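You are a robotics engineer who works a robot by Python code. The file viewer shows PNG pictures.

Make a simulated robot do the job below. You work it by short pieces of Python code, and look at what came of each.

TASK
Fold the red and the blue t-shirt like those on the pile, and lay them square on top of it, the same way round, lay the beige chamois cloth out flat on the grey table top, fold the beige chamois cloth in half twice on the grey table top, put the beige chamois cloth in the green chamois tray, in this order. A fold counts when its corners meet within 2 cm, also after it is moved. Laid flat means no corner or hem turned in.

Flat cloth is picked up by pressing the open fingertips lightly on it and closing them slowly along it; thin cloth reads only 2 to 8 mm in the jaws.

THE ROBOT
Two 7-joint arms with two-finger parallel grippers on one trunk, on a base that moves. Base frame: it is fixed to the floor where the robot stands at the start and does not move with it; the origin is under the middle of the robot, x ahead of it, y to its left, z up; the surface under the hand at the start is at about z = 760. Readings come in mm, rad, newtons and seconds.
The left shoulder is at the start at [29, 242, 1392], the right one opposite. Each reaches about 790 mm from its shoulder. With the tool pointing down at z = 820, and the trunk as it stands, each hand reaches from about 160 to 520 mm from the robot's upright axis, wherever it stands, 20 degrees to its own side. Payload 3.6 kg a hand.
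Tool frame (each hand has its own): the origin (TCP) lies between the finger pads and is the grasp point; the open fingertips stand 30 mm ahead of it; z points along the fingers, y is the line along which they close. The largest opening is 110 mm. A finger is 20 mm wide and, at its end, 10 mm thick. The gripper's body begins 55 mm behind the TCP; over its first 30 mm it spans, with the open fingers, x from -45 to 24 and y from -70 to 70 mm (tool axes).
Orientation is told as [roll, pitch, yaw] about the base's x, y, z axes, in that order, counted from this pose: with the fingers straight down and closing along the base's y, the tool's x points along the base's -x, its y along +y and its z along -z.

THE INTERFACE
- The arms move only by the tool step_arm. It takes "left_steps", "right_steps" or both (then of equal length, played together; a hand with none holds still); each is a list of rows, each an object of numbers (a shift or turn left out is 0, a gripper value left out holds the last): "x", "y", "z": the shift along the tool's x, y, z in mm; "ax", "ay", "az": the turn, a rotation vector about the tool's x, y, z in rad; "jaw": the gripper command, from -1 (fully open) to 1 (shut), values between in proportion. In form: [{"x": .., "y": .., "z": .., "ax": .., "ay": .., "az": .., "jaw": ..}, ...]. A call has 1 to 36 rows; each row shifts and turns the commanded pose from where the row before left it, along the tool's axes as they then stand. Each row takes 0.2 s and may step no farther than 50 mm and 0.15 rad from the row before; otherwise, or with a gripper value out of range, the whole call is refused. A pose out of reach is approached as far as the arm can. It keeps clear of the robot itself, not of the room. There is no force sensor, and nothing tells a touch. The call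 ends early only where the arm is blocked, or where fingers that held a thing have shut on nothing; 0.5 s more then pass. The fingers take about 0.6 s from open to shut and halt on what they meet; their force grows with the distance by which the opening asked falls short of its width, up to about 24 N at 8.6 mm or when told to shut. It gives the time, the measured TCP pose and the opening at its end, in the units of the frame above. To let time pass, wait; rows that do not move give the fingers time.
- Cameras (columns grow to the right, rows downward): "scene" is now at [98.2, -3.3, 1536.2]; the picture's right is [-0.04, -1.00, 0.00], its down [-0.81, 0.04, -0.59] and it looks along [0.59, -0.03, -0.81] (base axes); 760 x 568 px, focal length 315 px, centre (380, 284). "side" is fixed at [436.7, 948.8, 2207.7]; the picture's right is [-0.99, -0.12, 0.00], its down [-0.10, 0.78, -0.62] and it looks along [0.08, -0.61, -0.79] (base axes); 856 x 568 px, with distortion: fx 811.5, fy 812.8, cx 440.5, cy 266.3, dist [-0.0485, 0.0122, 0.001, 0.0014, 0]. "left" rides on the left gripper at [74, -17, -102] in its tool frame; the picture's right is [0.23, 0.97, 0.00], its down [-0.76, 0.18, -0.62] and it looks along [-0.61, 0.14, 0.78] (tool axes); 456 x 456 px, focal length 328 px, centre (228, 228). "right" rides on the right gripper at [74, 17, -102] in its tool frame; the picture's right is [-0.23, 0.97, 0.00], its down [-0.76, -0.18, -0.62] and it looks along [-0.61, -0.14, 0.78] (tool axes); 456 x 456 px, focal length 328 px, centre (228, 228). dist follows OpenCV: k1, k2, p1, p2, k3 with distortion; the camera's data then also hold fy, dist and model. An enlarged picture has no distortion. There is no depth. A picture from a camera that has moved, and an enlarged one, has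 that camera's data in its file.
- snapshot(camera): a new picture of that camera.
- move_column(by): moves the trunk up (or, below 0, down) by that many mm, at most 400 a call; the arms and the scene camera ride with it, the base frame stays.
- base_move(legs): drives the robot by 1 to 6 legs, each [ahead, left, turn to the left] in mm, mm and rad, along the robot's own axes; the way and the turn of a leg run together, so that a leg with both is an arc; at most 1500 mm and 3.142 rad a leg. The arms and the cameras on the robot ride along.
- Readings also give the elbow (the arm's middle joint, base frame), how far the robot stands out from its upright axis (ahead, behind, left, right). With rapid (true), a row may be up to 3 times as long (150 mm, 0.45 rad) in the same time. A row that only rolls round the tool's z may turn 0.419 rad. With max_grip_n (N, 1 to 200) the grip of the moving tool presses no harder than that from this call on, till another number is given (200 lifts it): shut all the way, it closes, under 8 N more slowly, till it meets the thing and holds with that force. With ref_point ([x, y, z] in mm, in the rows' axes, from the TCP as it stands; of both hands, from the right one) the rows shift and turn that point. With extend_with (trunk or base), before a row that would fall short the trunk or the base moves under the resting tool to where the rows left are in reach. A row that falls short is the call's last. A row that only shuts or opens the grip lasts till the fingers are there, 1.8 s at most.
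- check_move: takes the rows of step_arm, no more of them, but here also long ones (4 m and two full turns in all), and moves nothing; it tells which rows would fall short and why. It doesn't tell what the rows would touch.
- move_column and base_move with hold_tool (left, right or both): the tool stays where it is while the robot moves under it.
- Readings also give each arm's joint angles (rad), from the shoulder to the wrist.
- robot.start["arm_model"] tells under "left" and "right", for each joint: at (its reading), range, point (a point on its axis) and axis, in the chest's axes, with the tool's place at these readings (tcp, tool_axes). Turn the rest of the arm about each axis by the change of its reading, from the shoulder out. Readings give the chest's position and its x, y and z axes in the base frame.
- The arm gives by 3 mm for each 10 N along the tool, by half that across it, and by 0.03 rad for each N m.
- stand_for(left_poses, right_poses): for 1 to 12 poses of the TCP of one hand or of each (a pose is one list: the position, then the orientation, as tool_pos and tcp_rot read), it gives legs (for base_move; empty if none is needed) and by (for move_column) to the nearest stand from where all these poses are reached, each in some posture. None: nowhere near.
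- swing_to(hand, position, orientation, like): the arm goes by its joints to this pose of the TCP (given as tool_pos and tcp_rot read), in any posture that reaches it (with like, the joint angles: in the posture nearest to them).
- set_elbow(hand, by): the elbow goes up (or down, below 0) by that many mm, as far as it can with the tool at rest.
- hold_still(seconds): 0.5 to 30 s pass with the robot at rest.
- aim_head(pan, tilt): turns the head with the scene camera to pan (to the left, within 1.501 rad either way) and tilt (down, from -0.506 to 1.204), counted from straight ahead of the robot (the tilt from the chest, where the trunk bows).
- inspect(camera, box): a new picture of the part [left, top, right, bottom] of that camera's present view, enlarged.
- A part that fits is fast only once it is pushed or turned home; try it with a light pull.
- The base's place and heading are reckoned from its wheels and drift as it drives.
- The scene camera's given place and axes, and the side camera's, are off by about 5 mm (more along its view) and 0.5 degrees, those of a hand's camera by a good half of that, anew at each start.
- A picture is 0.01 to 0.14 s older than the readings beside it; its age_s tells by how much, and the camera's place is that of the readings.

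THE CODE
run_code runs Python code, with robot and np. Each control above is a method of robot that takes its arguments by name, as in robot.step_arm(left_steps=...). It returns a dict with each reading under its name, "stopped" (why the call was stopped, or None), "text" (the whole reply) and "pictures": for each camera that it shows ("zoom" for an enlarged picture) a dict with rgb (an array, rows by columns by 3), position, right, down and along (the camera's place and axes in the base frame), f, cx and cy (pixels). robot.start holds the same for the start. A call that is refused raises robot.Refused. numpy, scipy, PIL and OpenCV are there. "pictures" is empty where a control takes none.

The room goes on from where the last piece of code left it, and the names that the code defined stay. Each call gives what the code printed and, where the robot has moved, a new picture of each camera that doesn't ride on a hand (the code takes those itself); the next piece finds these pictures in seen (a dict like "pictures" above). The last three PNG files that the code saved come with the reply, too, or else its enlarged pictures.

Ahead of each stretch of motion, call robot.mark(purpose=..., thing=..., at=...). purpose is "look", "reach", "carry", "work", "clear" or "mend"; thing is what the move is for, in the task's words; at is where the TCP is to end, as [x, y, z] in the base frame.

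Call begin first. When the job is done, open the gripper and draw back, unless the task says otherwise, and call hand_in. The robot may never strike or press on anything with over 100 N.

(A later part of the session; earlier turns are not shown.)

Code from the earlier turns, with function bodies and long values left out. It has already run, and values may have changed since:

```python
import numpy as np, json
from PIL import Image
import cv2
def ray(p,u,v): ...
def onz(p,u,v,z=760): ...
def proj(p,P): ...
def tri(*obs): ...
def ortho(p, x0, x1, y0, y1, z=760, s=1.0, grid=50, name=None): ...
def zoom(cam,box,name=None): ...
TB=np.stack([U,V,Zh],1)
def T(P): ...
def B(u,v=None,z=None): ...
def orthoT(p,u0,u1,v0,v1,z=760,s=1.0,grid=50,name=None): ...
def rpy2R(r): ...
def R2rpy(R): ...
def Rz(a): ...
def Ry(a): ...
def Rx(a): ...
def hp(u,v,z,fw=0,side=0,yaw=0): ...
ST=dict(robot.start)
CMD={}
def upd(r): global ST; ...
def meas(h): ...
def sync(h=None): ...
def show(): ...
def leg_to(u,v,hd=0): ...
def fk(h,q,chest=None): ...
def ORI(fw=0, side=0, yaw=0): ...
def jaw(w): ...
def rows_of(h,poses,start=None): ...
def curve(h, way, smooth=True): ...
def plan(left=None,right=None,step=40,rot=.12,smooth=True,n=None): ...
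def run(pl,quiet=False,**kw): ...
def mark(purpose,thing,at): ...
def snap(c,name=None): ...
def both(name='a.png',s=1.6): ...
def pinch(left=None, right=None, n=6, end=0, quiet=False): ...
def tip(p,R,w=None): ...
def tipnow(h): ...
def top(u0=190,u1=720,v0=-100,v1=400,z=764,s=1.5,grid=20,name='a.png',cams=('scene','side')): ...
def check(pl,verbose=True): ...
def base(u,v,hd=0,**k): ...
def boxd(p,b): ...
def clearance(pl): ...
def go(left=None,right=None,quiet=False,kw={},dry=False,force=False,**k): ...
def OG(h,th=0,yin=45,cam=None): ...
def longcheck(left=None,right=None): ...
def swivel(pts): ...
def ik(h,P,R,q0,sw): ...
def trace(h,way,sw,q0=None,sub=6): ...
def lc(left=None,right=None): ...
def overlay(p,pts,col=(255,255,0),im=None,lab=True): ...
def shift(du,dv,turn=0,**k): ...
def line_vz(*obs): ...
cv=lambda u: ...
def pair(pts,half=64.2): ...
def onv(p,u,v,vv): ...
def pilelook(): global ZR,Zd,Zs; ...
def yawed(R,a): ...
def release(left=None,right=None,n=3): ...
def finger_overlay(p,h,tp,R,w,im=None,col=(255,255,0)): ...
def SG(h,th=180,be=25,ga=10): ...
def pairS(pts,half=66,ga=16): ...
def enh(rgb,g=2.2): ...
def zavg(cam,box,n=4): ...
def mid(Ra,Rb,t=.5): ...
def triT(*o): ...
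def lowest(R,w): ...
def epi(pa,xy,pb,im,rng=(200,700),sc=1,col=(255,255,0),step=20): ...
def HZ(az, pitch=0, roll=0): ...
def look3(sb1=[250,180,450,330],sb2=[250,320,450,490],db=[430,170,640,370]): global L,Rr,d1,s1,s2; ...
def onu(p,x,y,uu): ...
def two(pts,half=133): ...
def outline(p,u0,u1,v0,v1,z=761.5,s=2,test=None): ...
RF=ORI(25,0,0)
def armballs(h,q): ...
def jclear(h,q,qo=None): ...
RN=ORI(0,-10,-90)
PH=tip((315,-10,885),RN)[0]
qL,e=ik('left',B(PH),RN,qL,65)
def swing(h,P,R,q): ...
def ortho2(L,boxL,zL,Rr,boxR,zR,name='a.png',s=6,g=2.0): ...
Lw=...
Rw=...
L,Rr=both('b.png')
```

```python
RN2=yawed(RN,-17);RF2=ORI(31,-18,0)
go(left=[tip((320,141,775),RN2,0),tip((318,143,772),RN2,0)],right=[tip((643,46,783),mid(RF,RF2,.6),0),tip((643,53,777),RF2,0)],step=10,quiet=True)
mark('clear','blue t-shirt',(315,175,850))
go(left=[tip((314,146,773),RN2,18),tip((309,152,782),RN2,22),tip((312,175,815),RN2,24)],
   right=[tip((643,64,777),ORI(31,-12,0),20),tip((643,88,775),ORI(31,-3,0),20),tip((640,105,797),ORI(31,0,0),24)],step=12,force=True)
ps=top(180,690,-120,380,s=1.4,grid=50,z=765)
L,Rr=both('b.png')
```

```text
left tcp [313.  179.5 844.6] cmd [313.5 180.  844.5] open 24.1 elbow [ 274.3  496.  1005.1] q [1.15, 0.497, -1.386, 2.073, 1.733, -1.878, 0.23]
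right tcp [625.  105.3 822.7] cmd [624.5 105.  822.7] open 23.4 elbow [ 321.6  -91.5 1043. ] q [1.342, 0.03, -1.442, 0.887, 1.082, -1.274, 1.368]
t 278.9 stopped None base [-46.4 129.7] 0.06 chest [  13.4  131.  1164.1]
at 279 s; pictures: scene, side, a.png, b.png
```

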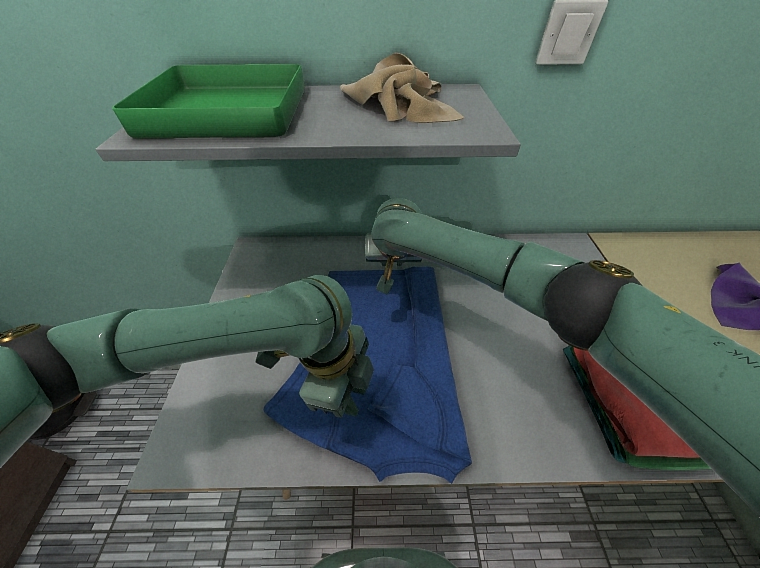

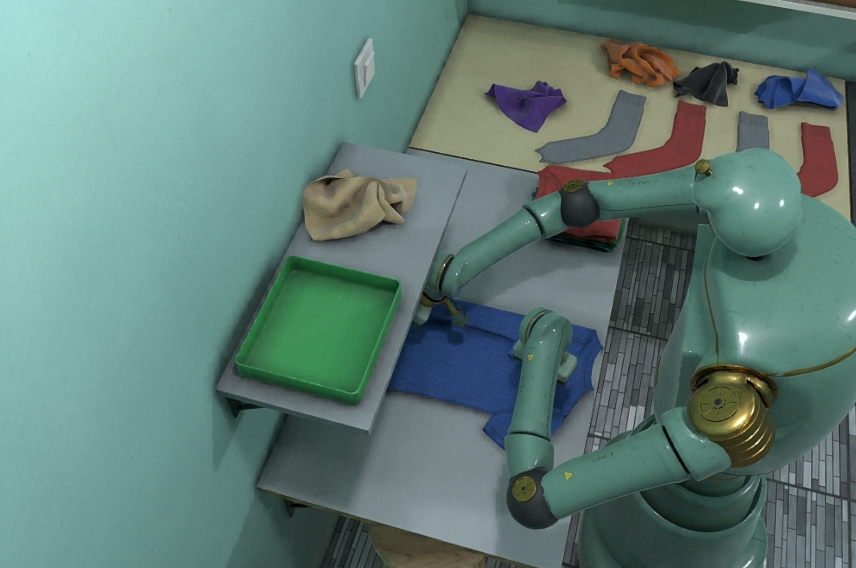

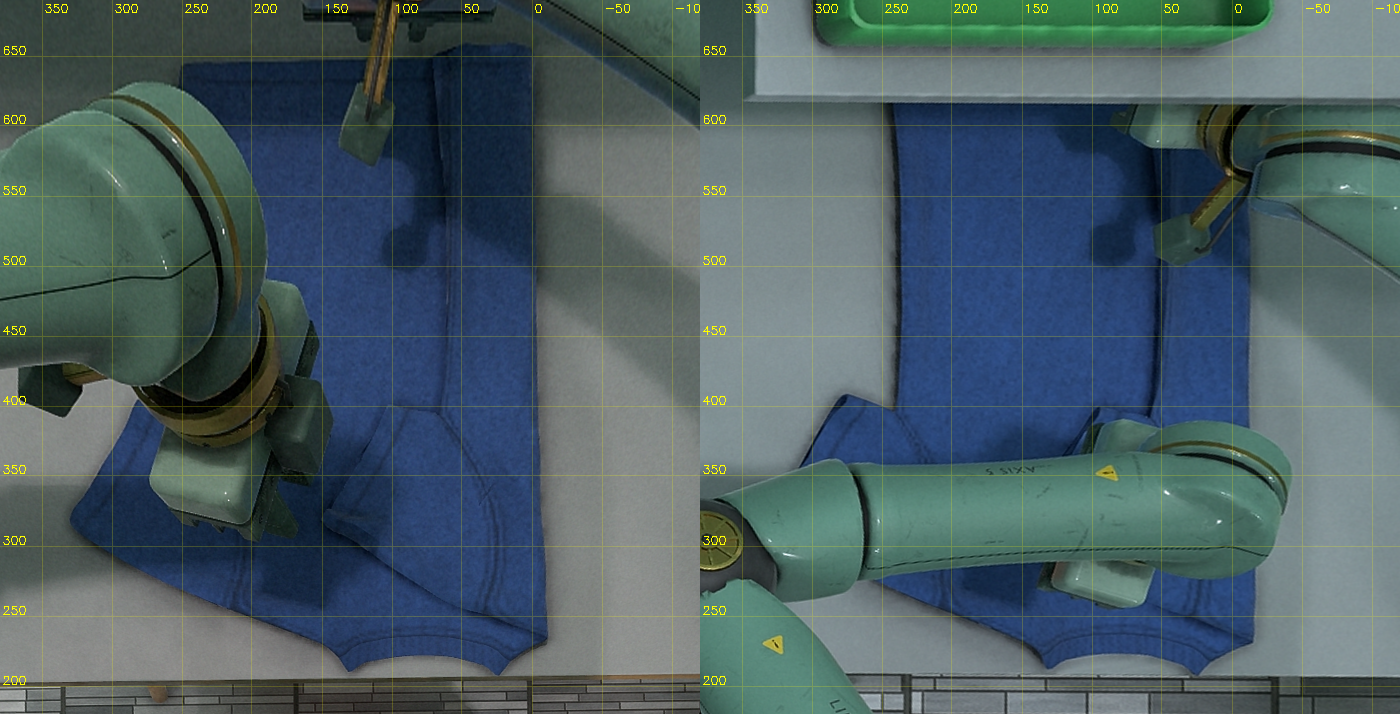

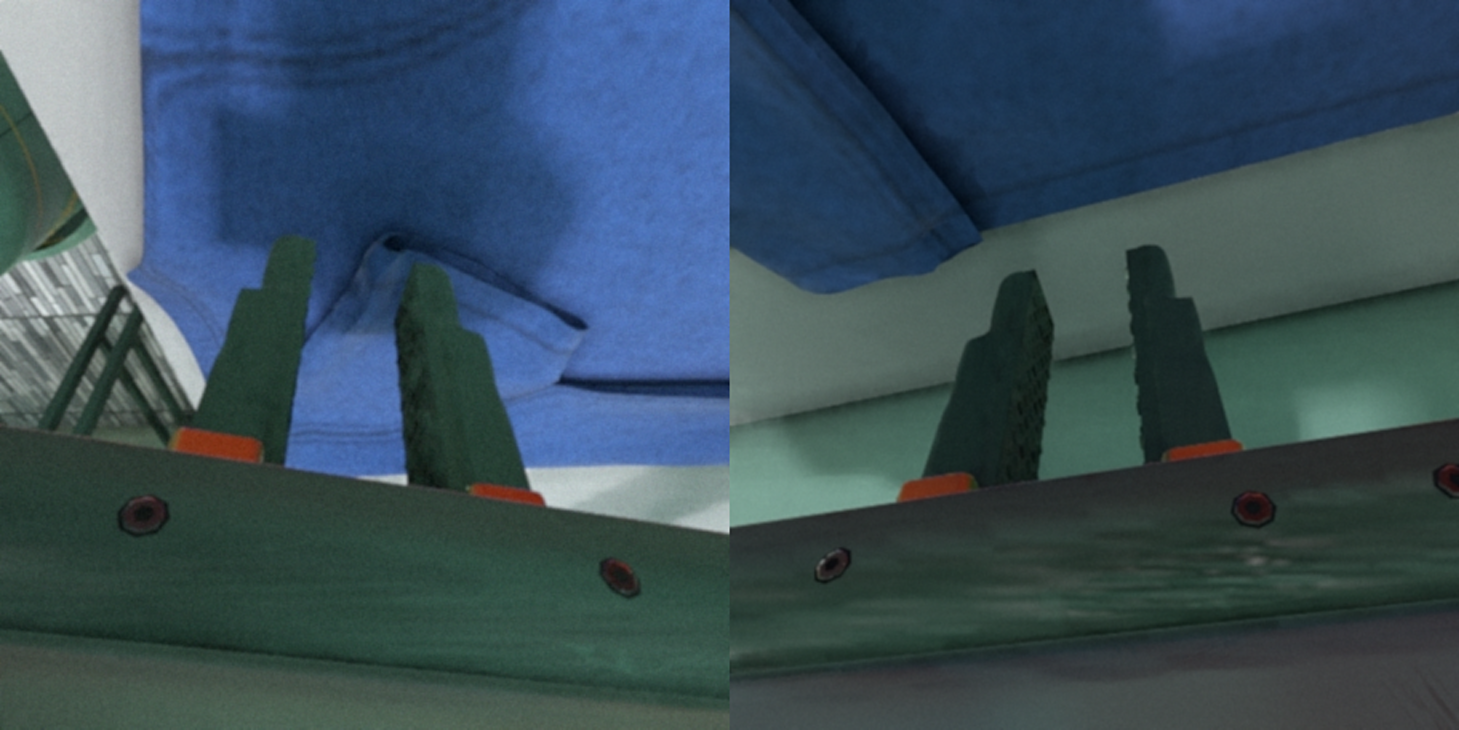

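```python
RFL=ORI(25,0,0);RNR=ORI(33,0,0);Rl=CMD['left'][1];Rr_=CMD['right'][1]
Lw=[tip((420,265,825),mid(Rl,RFL,.4),28),tip((570,270,805),mid(Rl,RFL,.8),32),tip((640,238,788),RFL,33),tip((640,237,787),RFL,33)]
Rw=[tip((520,75,812),RNR,28),tip((385,110,810),RNR,32),tip((340,235,800),RNR,33),tip((333,317,787),RNR,33)]
go(left=Lw,right=Rw,dry=True)
sl=swivel(fk('left',ST['left_joint angles'])[2]);sr=swivel(fk('right',ST['right_joint angles'])[2]);print(sl,sr)
ql=trace('left',Lw,sl);qr=trace('right',Rw,sr);print(jclear('left',ql,qr))
ql=trace('left',Lw,100);print(jclear('left',ql,qr))
```

```text
clearance {'left': {'shelf': 31, 'table': 92, 'wall': 147}, 'right': {'shelf': 44, 'table': 76, 'wall': 179}}
check(18 rows): every row is in reach
68.22922376942708 -74.32643099379953
0 [ 1.05  0.73 -1.14  1.99  1.55 -1.72  0.52] 0 [ 233.4  560.  1010.1]
1 [ 1.18  0.49 -1.21  1.45  1.29 -1.5   0.96] 0 [ 282.6  495.8 1017.7]
2 [ 1.28  0.2  -1.27  0.96  1.16 -1.36  1.18] 0 [ 315.6  406.4 1030.7]
3 [ 1.28  0.19 -1.28  0.95  1.16 -1.35  1.18] 0 [ 315.6  405.2 1030.5]
0 [ 1.25  0.37 -1.49  1.68  1.05 -1.67  1.87] 0 [ 300.  -195.3 1021.6]
1 [ 1.24  0.3  -1.69  2.05  1.16 -2.07  2.44] 0 [ 299.3 -176.9 1010.8]
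2 [ 1.26 -0.13 -1.79  1.74  1.27 -2.14  2.65] 0 [ 300.3  -41.5 1014.1]
3 [ 1.23 -0.4  -1.82  1.37  1.22 -1.99  2.53] 0 [ 269.3   37.2 1019. ]
{'shelf': 42, 'table': 20, 'wall': 140, 'arm': 7}
0 [ 1.65  0.75 -1.89  1.99  1.55 -1.17  0.53] 0 [ 277.5  565.8 1130.9]
1 [ 1.58  0.51 -1.83  1.45  1.45 -1.1   1.05] 0 [ 314.1  500.4 1109.2]
2 [ 1.53  0.2  -1.82  0.96  1.48 -1.09  1.26] 0 [ 335.5  407.6 1088.8]
3 [ 1.53  0.2  -1.82  0.95  1.48 -1.09  1.26] 0 [ 335.5  406.4 1088.2]
{'shelf': 42, 'table': 20, 'wall': 140, 'arm': 44}
at 279 s; pictures: scene, side
```

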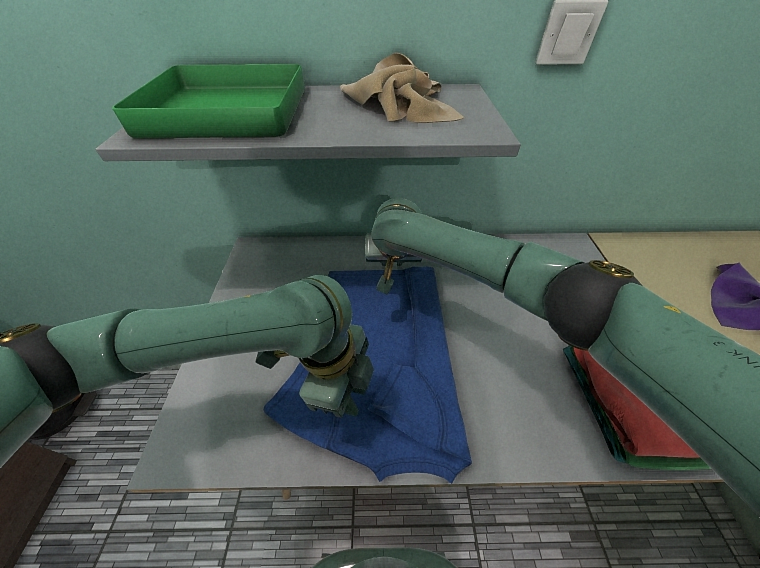

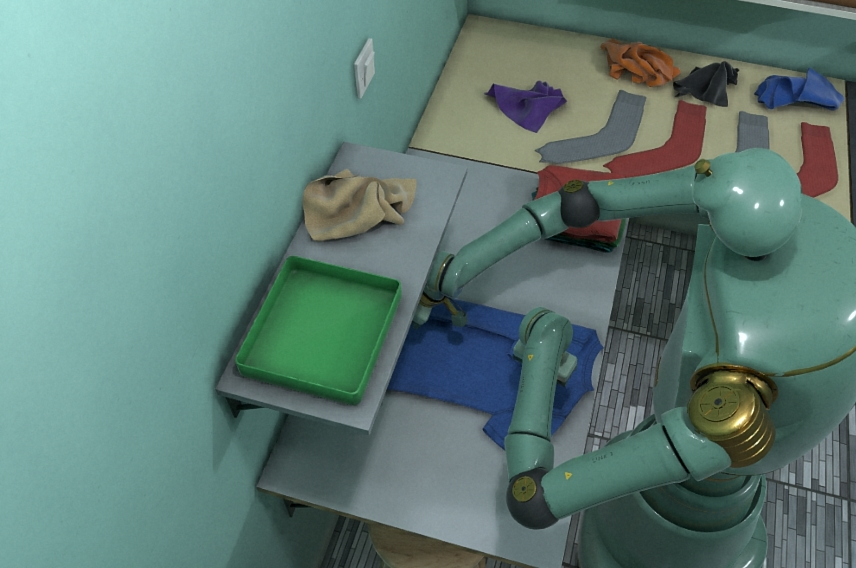

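```python
mark('reach','blue t-shirt',(630,237,790))
go(left=Lw,right=Rw)
print(jclear('left',np.array(ST['left_joint angles']),np.array(ST['right_joint angles'])))
L,Rr=both('b.png')
ortho2(L,(635,235),762,Rr,(325,310),762)
```

```text
left tcp [626.9 236.2 813.8] cmd [627.3 237.  814.2] open 32.9 elbow [ 309.4  400.  1017. ] q [1.223, 0.175, -1.141, 0.958, 1.089, -1.412, 1.15]
right tcp [316.5 317.1 812.9] cmd [316.7 317.  812.2] open 32.5 elbow [247.2  30.5 982.2] q [1.059, -0.377, -1.679, 1.37, 1.075, -2.108, 2.447]
t 283.1 stopped None base [-46.4 129.7] 0.06 chest [  13.5  130.7 1163.8]
{'shelf': 41, 'table': 20, 'wall': 141, 'arm': -6}
at 283 s; pictures: scene, side, b.png, a.png
```

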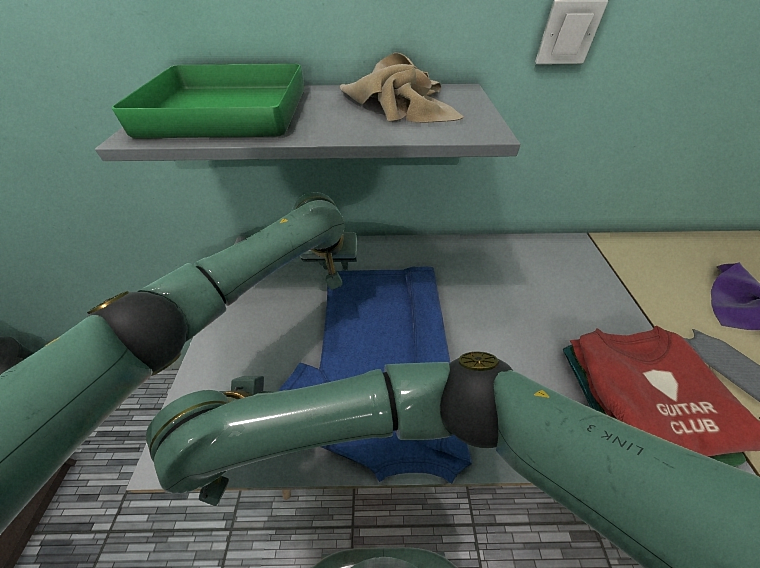

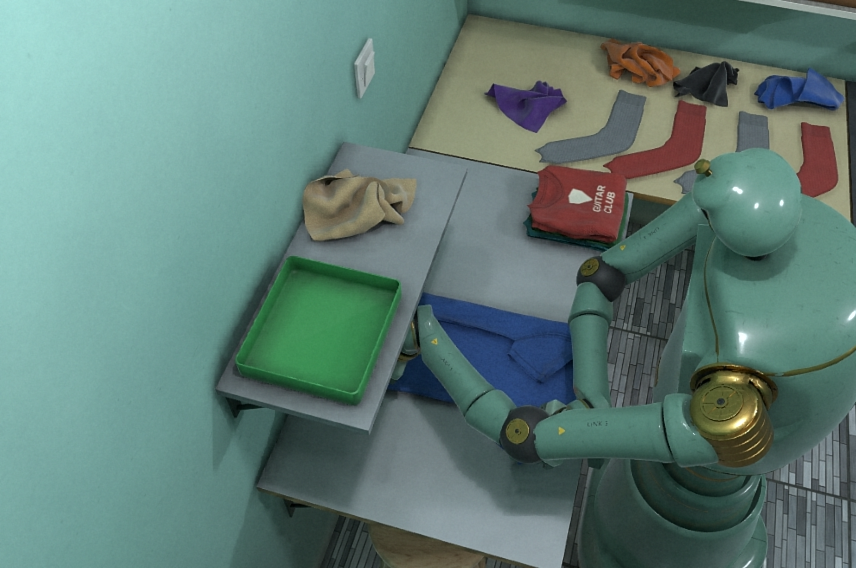

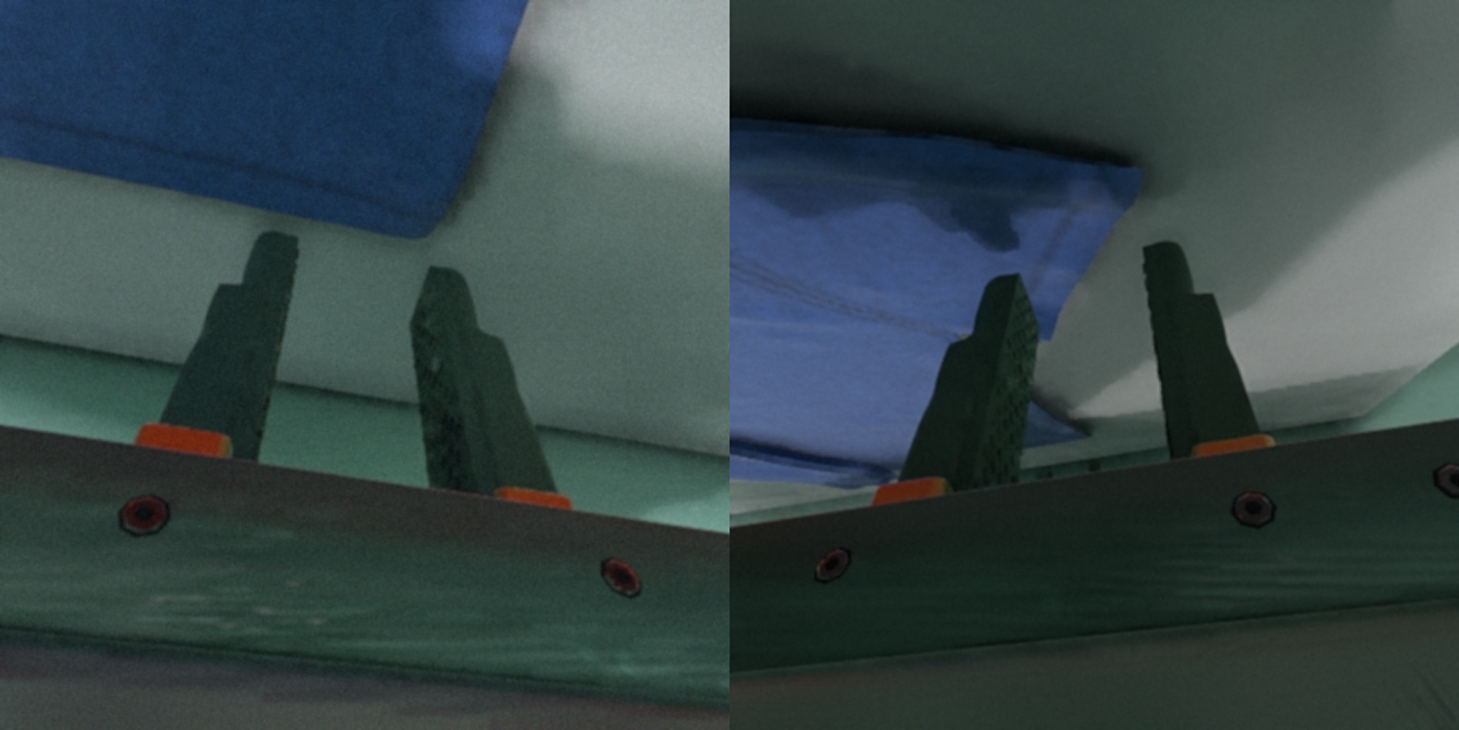

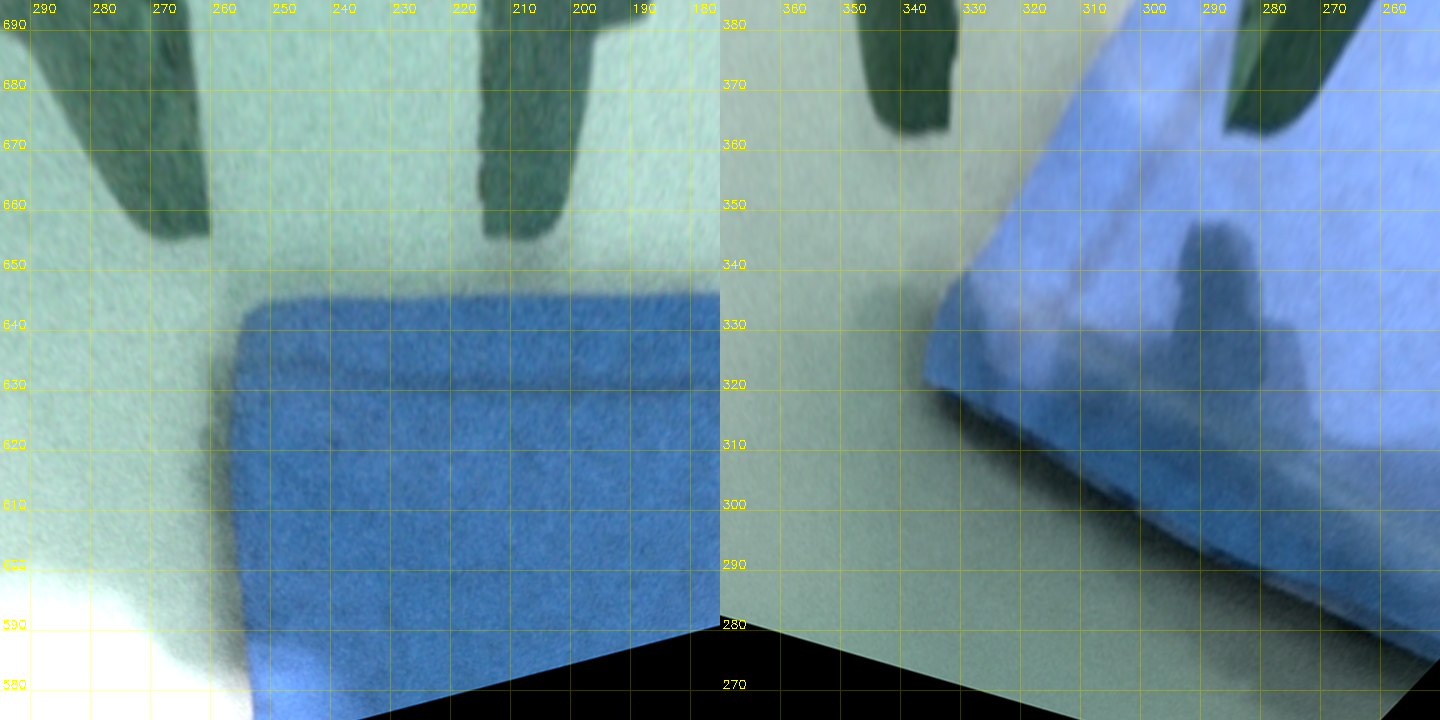

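```python
r=upd(robot.set_elbow(hand='left',by=65));print(r['stopped'],jclear('left',np.array(ST['left_joint angles']),np.array(ST['right_joint angles'])))
go(left=[tip((640,243.5,774),RFL,33),tip((640,243.5,762),RFL,33)],right=[tip((331,322.5,775),RNR,33),tip((331,322.5,763),RNR,33)],step=[15,9],quiet=True,force=True)
pinch(left=tip((640,229,762),RFL)[0],right=tip((331,308,763),RNR)[0],n=6)
RFL2=ORI(27,15,0);RNR2=ORI(28,15,0)
Lw=[tip((640,224,774),RFL,0),tip((640,208,788),RFL,0),tip((641,180,795),RFL,0),tip((642,152,792),mid(RFL,RFL2,.4),0),tip((643,135,785),mid(RFL,RFL2,.8),0),tip((643,126,777),RFL2,0)]
Rw=[tip((331,292,795),RNR,0),tip((332,245,828),RNR,0),tip((333,175,843),RNR,0),tip((335,105,830),mid(RNR,RNR2,.4),0),tip((337,55,803),mid(RNR,RNR2,.8),0),tip((338,32,780),RNR2,0)]
go(left=Lw,right=Rw,step=26,dry=True);both('b.png');
```

```text
None {'shelf': 41, 'table': 20, 'wall': 141, 'arm': 39}
left tcp [626.6 229.4 789.7] cmd [627.3 229.  789.2] open 2.4 elbow [ 328.7  391.8 1064. ] q [1.436, 0.155, -1.73, 0.86, 1.4, -1.082, 1.213]
right tcp [314.3 309.4 792. ] cmd [314.7 308.  788.2] open 2.4 elbow [244.3  22.  974. ] q [1.033, -0.346, -1.717, 1.37, 1.012, -2.042, 2.429]
t 287.2 stopped None base [-46.4 129.8] 0.06 chest [  12.3  131.  1164.5]
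clearance {'left': {'shelf': 34, 'table': 63, 'wall': 146}, 'right': {'shelf': 247, 'table': 66, 'wall': 456}}
check(13 rows): left hand would fall short: row 12, 13 (row 12: the arm is stretched; short by 9.0 mm and 0.035 rad; the last pose is in reach with the trunk moved by -150.0 mm; with extend_with the robot looks for a place from which the rows are in reach)
at 287 s; pictures: scene, side, b.png
```

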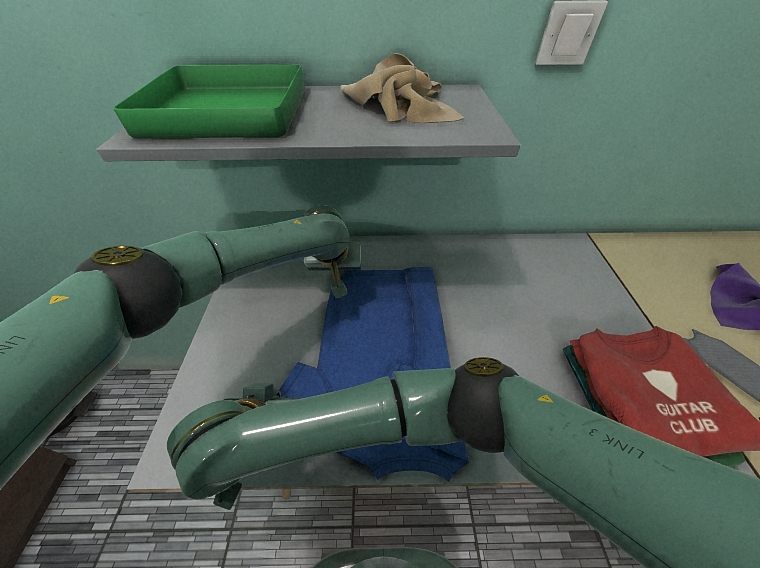

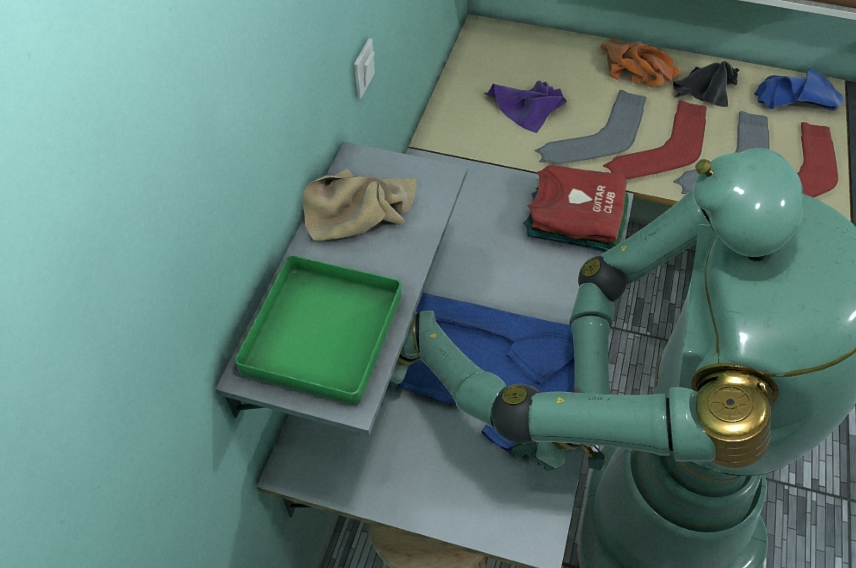

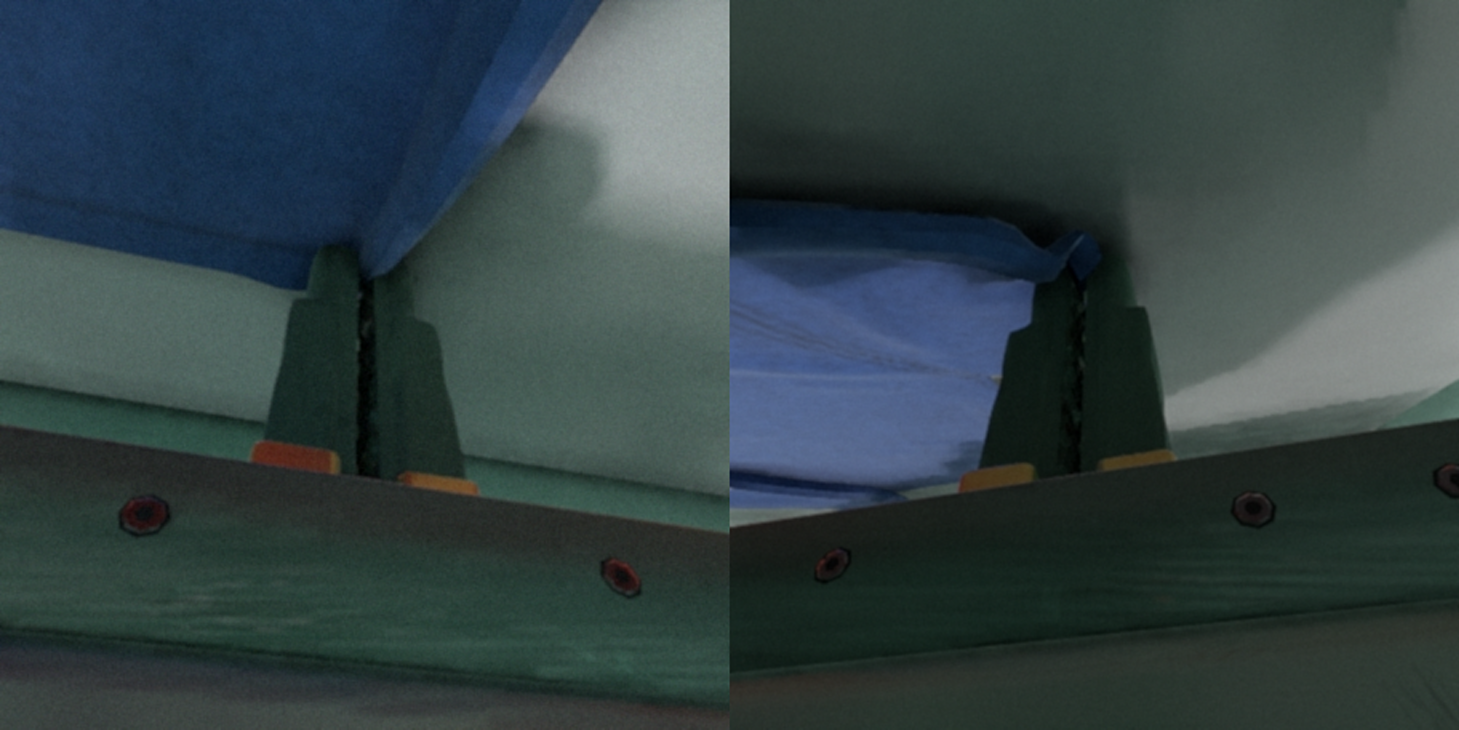

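```python
RFL2=ORI(35,10,0)
Lw=[tip((640,224,774),RFL,0),tip((640,208,788),RFL,0),tip((641,180,795),mid(RFL,RFL2,.2),0),tip((642,152,793),mid(RFL,RFL2,.55),0),tip((643,135,786),mid(RFL,RFL2,.85),0),tip((644,127,778),RFL2,0)]
print(lc(Lw+[tip((644,112,778),ORI(38,5,0)),tip((644,90,777),ORI(40,0,0))],None))
mark('work','blue t-shirt',(480,80,800))
go(left=Lw,right=Rw,step=26)
ps=top(180,690,-120,380,s=1.4,grid=50,z=765)
L,Rr=both('b.png')
```

```text
every row is in reach
left tcp [626.3 122.2 802.3] cmd [626.8 122.7 802.2] open 2.1 elbow [ 310.8  270.8 1058.1] q [1.412, -0.239, -1.82, 0.531, 1.196, -1.154, 1.395]
right tcp [323.8  24.8 805.9] cmd [323.9  25.1 805.6] open 2.4 elbow [ 208.4 -306.1  988.9] q [0.969, 0.764, -1.562, 2.323, 0.77, -1.588, 2.15]
t 290.3 stopped None base [-46.4 129.7] 0.06 chest [  13.3  130.5 1163.4]
at 290 s; pictures: scene, side, a.png, b.png
```

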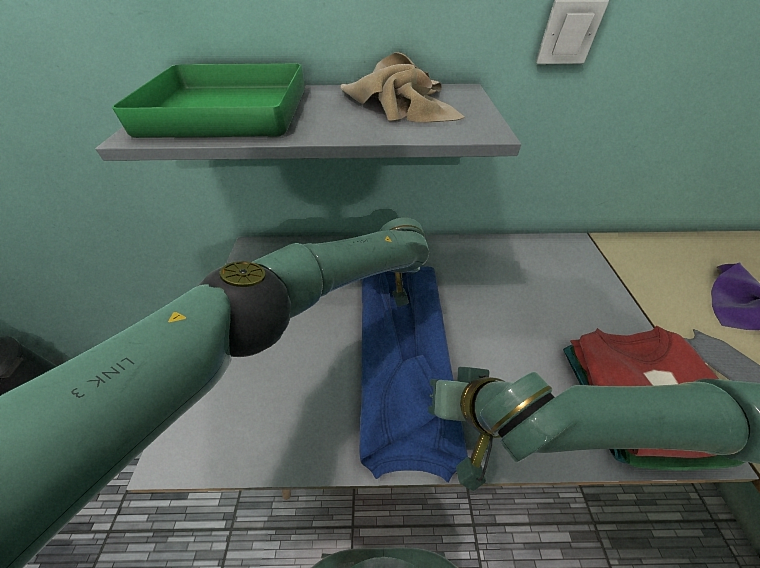

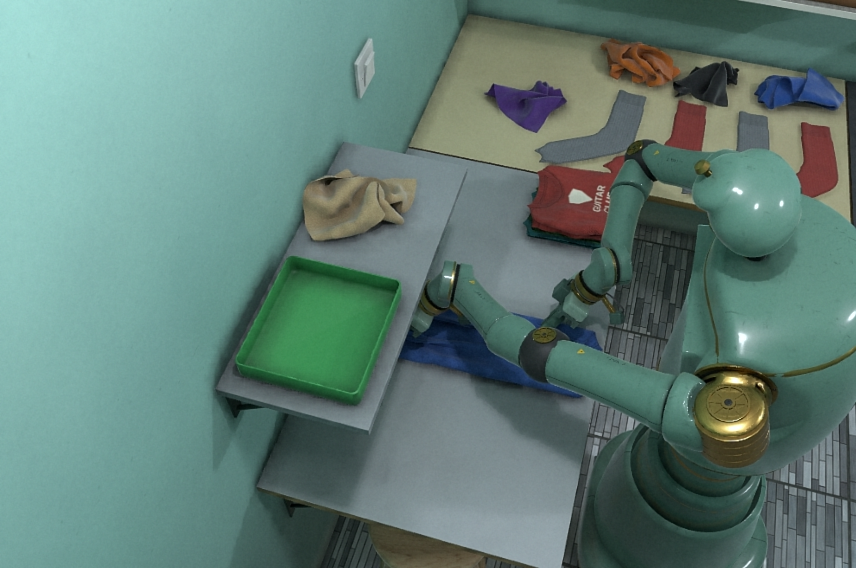

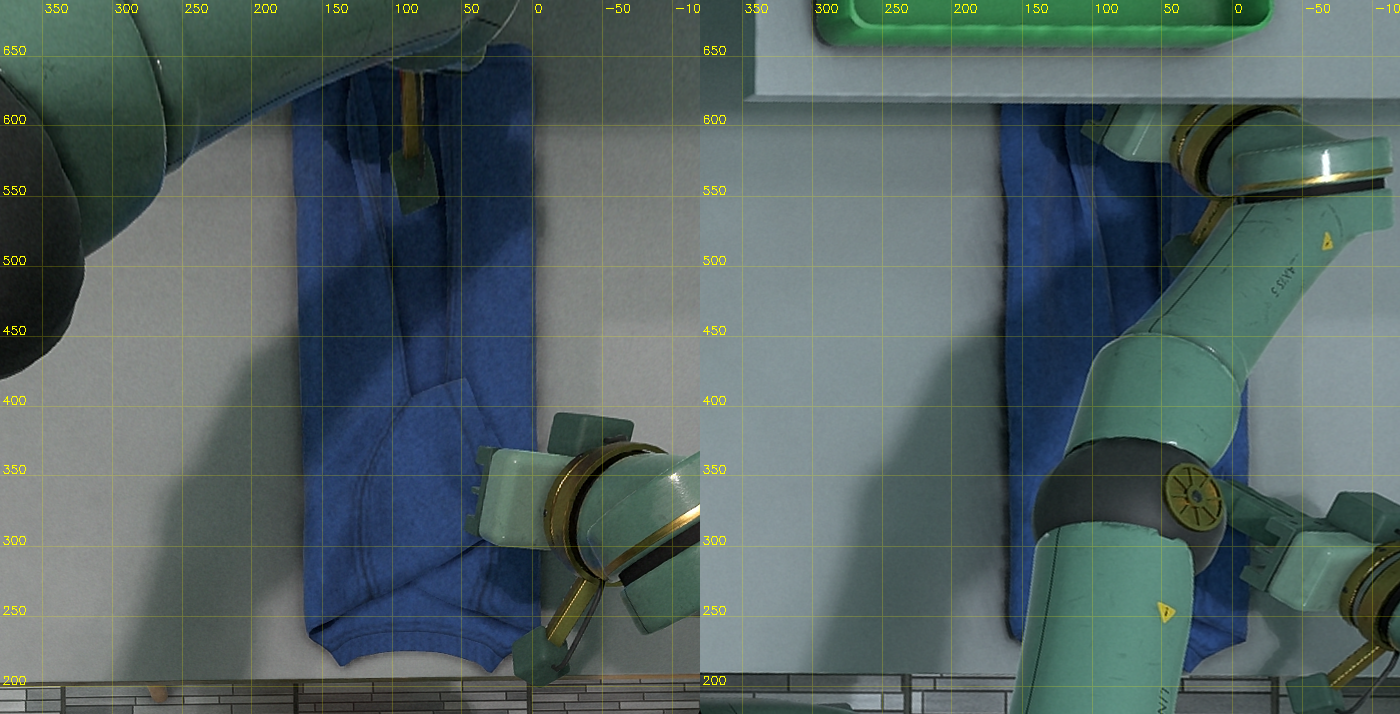

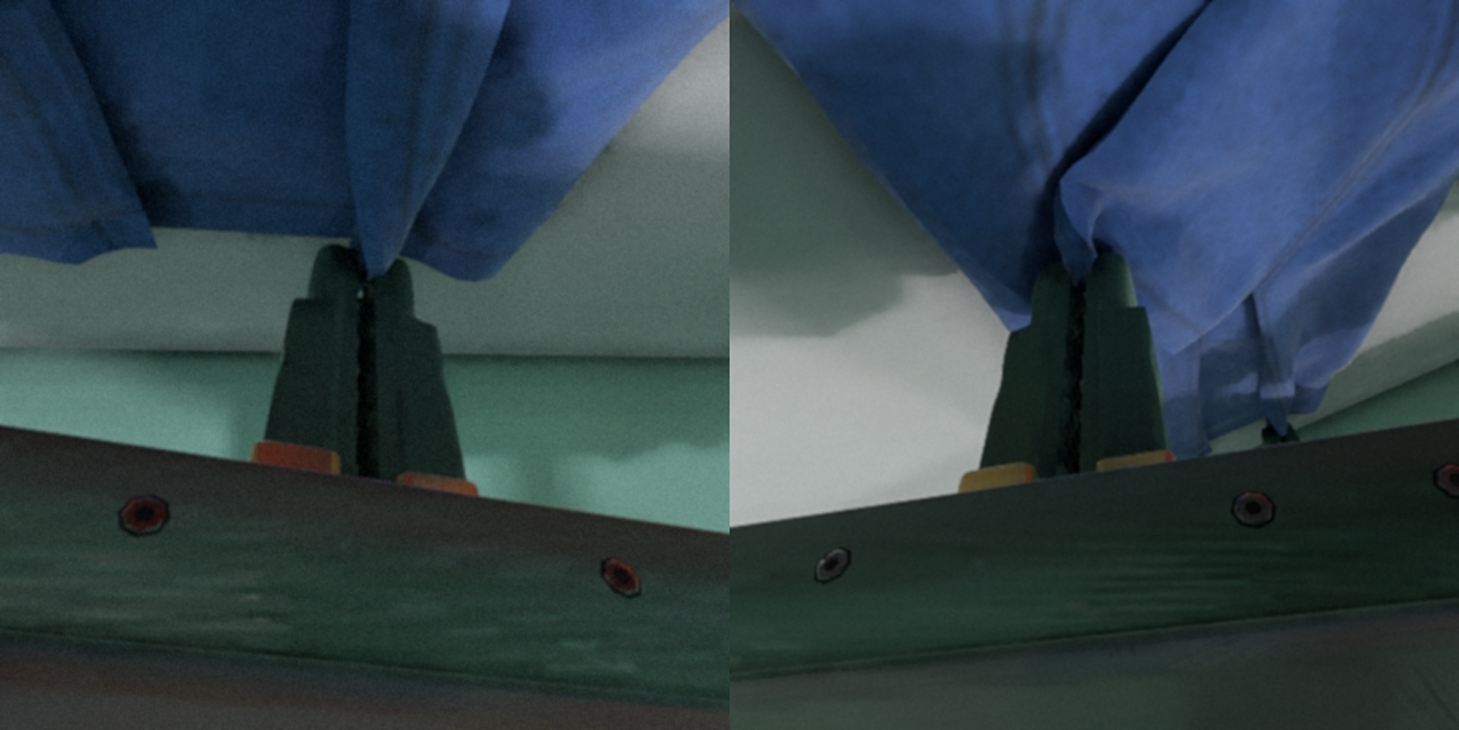

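```python
mark('clear','blue t-shirt',(480,40,830))
go(left=[tip((644,114,778),ORI(38,6,0),20),tip((644,92,777),ORI(40,0,0),20),tip((636,86,800),ORI(38,0,0),24)],
   right=[tip((335,22,780),ORI(28,10,0),20),tip((331,-2,779),ORI(28,3,0),20),tip((335,-20,803),ORI(28,3,5),24)],step=12,force=True,quiet=True)
def LN(h,az,lean,tipf=0):
    # leaning hand with a level closing line, camera on the low (outer) side
    return HZ(az,-(90-lean),0)
RHL=LN('left',-58,34);RHR=LN('right',58,34)
print((RHL.T@TB).round(2))
Lw=[tip((630,125,803),mid(CMD['left'][1],RHL),30),tip((632,165,797),RHL,34)]
Rw=[tip((480,-10,812),mid(CMD['right'][1],RHR),30),tip((634,5,797),RHR,34)]
mark('reach','blue t-shirt',(625,85,795))
go(left=Lw,right=Rw)
ps=top(180,690,-120,380,s=1.4,grid=50,z=765)
L,Rr=both('b.png')
ortho2(L,(635,155),764,Rr,(635,15),764,name='c.png')
```

```text
[[-0.44  0.7  -0.56]
 [ 0.85  0.53  0.  ]
 [ 0.3  -0.47 -0.83]]
left tcp [623.  179.2 821.6] cmd [623.1 179.2 821.9] open 33.9 elbow [ 326.9  410.7 1060.9] q [1.412, 0.216, -1.569, 0.826, 1.916, -0.894, -0.3]
right tcp [625.1  -8.  821.2] cmd [625.1  -9.2 821.9] open 33.6 elbow [ 306.4 -206.3 1043. ] q [1.312, 0.398, -1.33, 0.901, 1.871, -1.03, -0.419]
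t 295.2 stopped None base [-46.4 129.7] 0.06 chest [  13.4  130.9 1164.1]
at 295 s; pictures: scene, side, a.png, b.png, c.png
```

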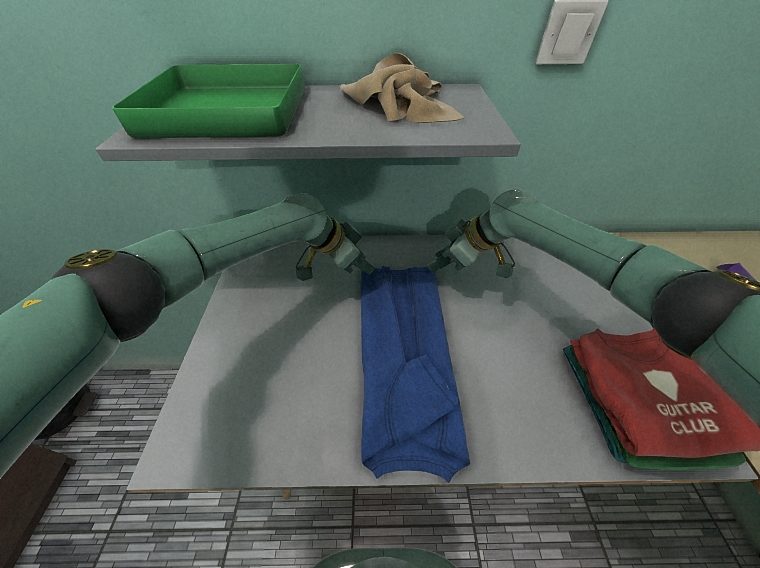

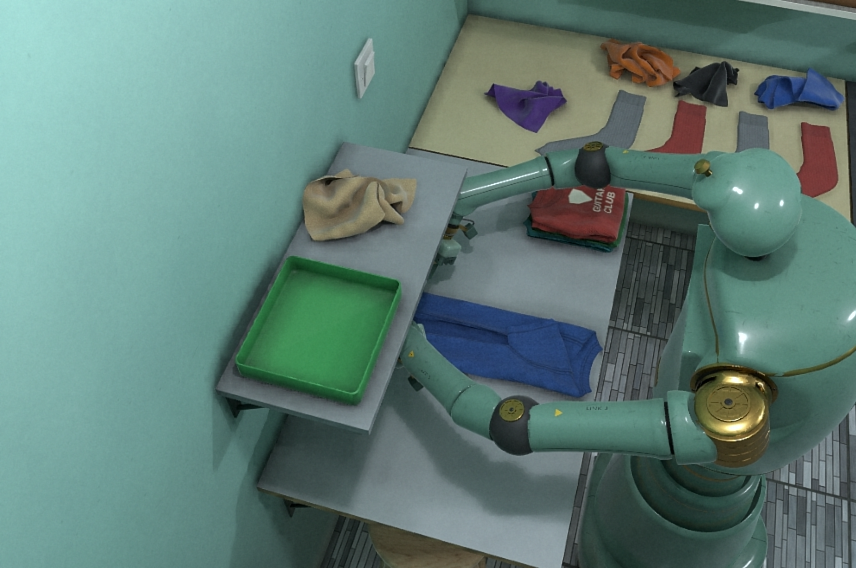

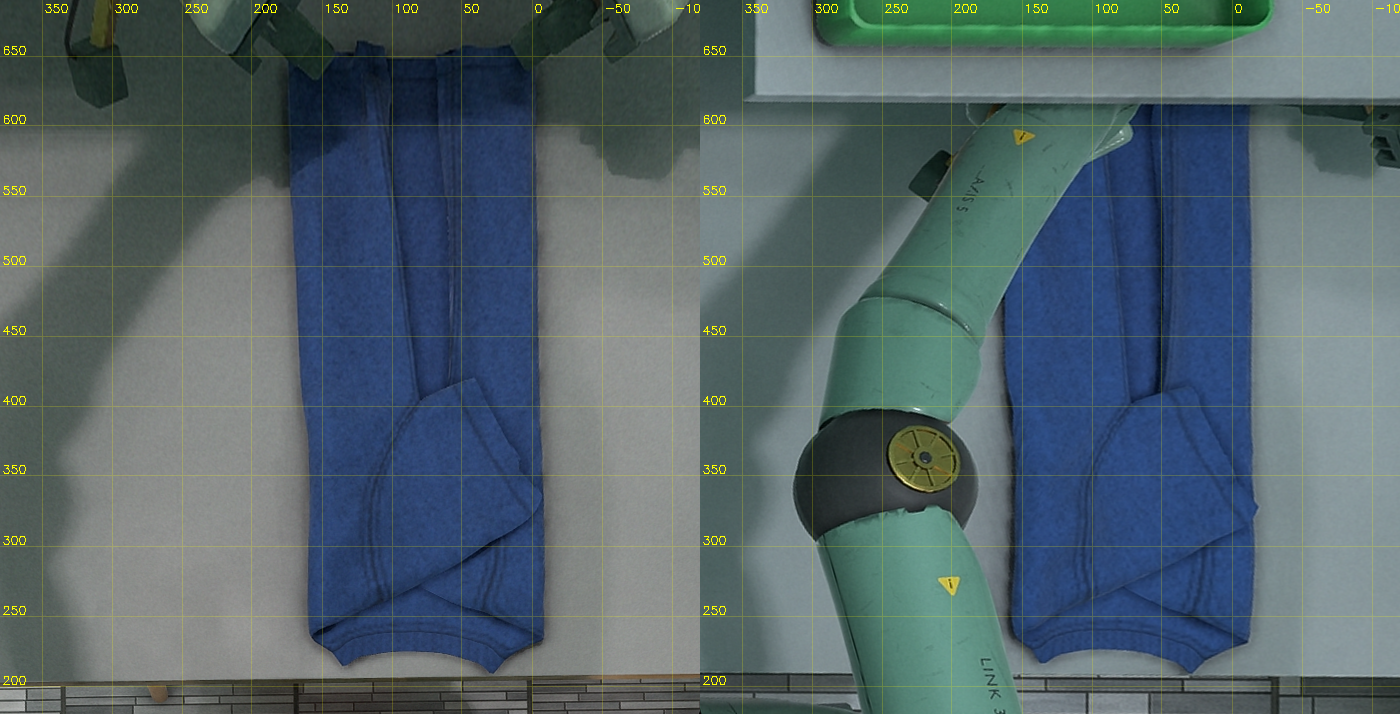

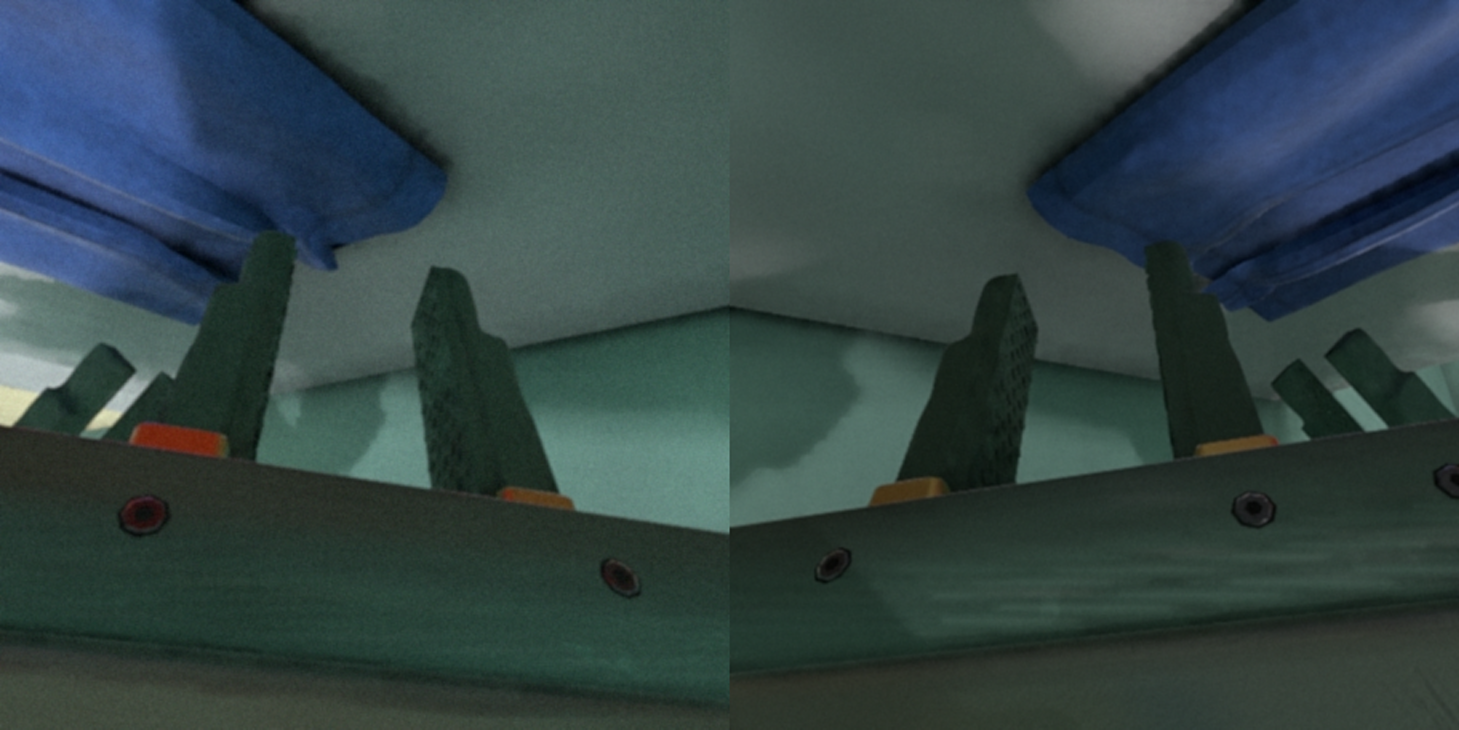

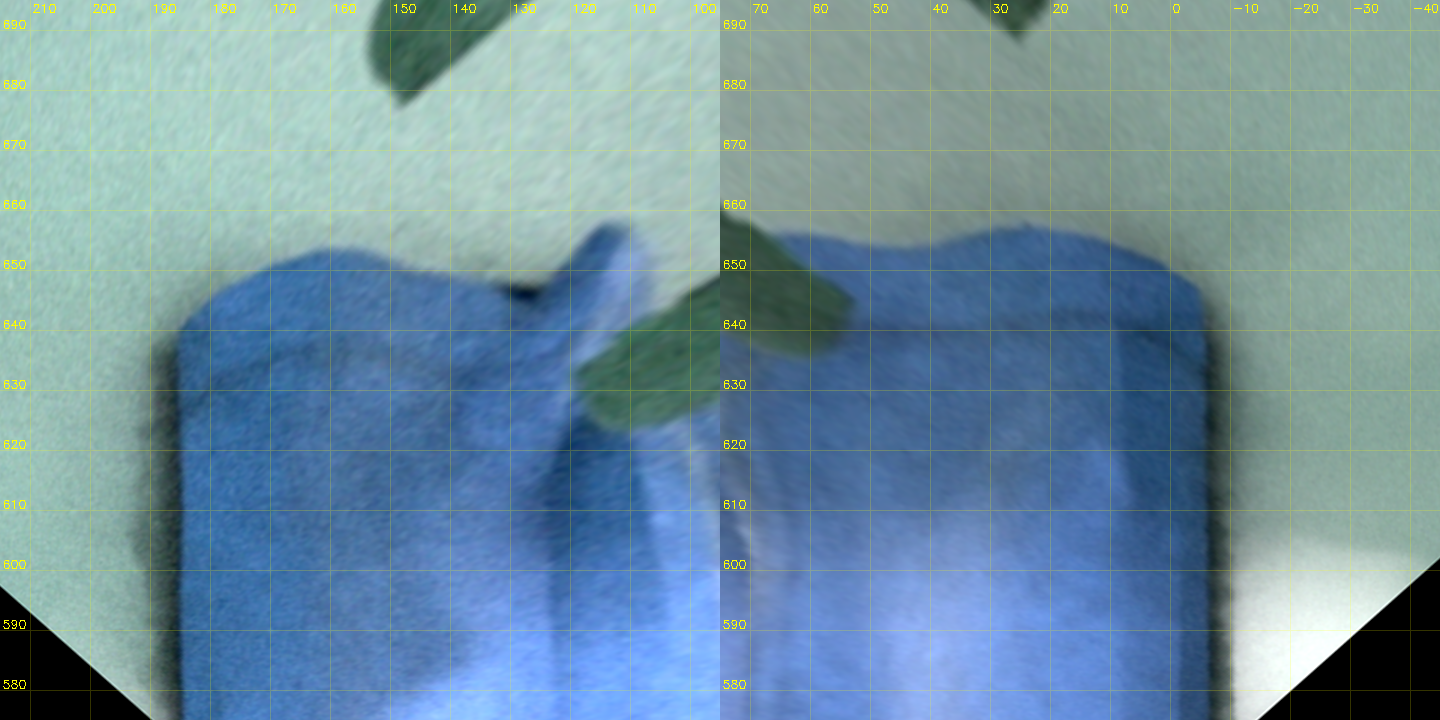

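```python
go(left=[tip((636.4,163,778),RHL,38),tip((636.4,163,763),RHL,38)],right=[tip((640.4,17,778),RHR,38),tip((640.4,17,763),RHR,38)],step=[18,9],quiet=True,force=True)
show()
pinch(left=tip((622,154,763),RHL)[0],right=tip((626,26,763),RHR)[0],n=7)
mark('work','blue t-shirt',(262,78,805))
go(left=[tip((615,154,785),RHL,0)],right=[tip((619,26,785),RHR,0)],step=12,quiet=True)
L,Rr=snap('left'),snap('right')
Image.fromarray(cv2.resize(np.hstack([enh(L['rgb'],1.8),enh(Rr['rgb'],2.0)]),None,fx=1.6,fy=1.6,interpolation=cv2.INTER_CUBIC)).save('b.png')
print(ST['left_opening'],ST['right_opening'])
```

```text
left tcp [626.7 176.6 789.6] cmd [627.5 177.2 787.9] open 37.8 elbow [ 321.3  381.7 1041.1] q [1.342, 0.122, -1.506, 0.627, 1.946, -0.885, -0.463]
right tcp [630.4   4.1 788.5] cmd [631.5   2.8 787.9] open 37.4 elbow [ 309.5 -171.5 1029. ] q [1.271, 0.283, -1.29, 0.7, 1.881, -1.0, -0.559]
t 296.1 stopped None base [-46.4 129.7] 0.06 chest [  12.6  130.8 1164.1]
left tcp [613.8 168.  789.5] cmd [613.1 168.2 787.9] open 3.5 elbow [ 322.8  398.1 1046. ] q [1.368, 0.175, -1.609, 0.777, 1.911, -0.813, -0.346]
right tcp [617.1  12.8 788.5] cmd [617.1  11.8 787.9] open 2.4 elbow [ 306.8 -189.  1031. ] q [1.281, 0.342, -1.386, 0.85, 1.855, -0.937, -0.447]
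t 298.3 stopped None base [-46.4 129.7] 0.06 chest [  12.8  130.9 1163.4]
3.5 2.4
at 299 s; pictures: scene, side, b.png
```

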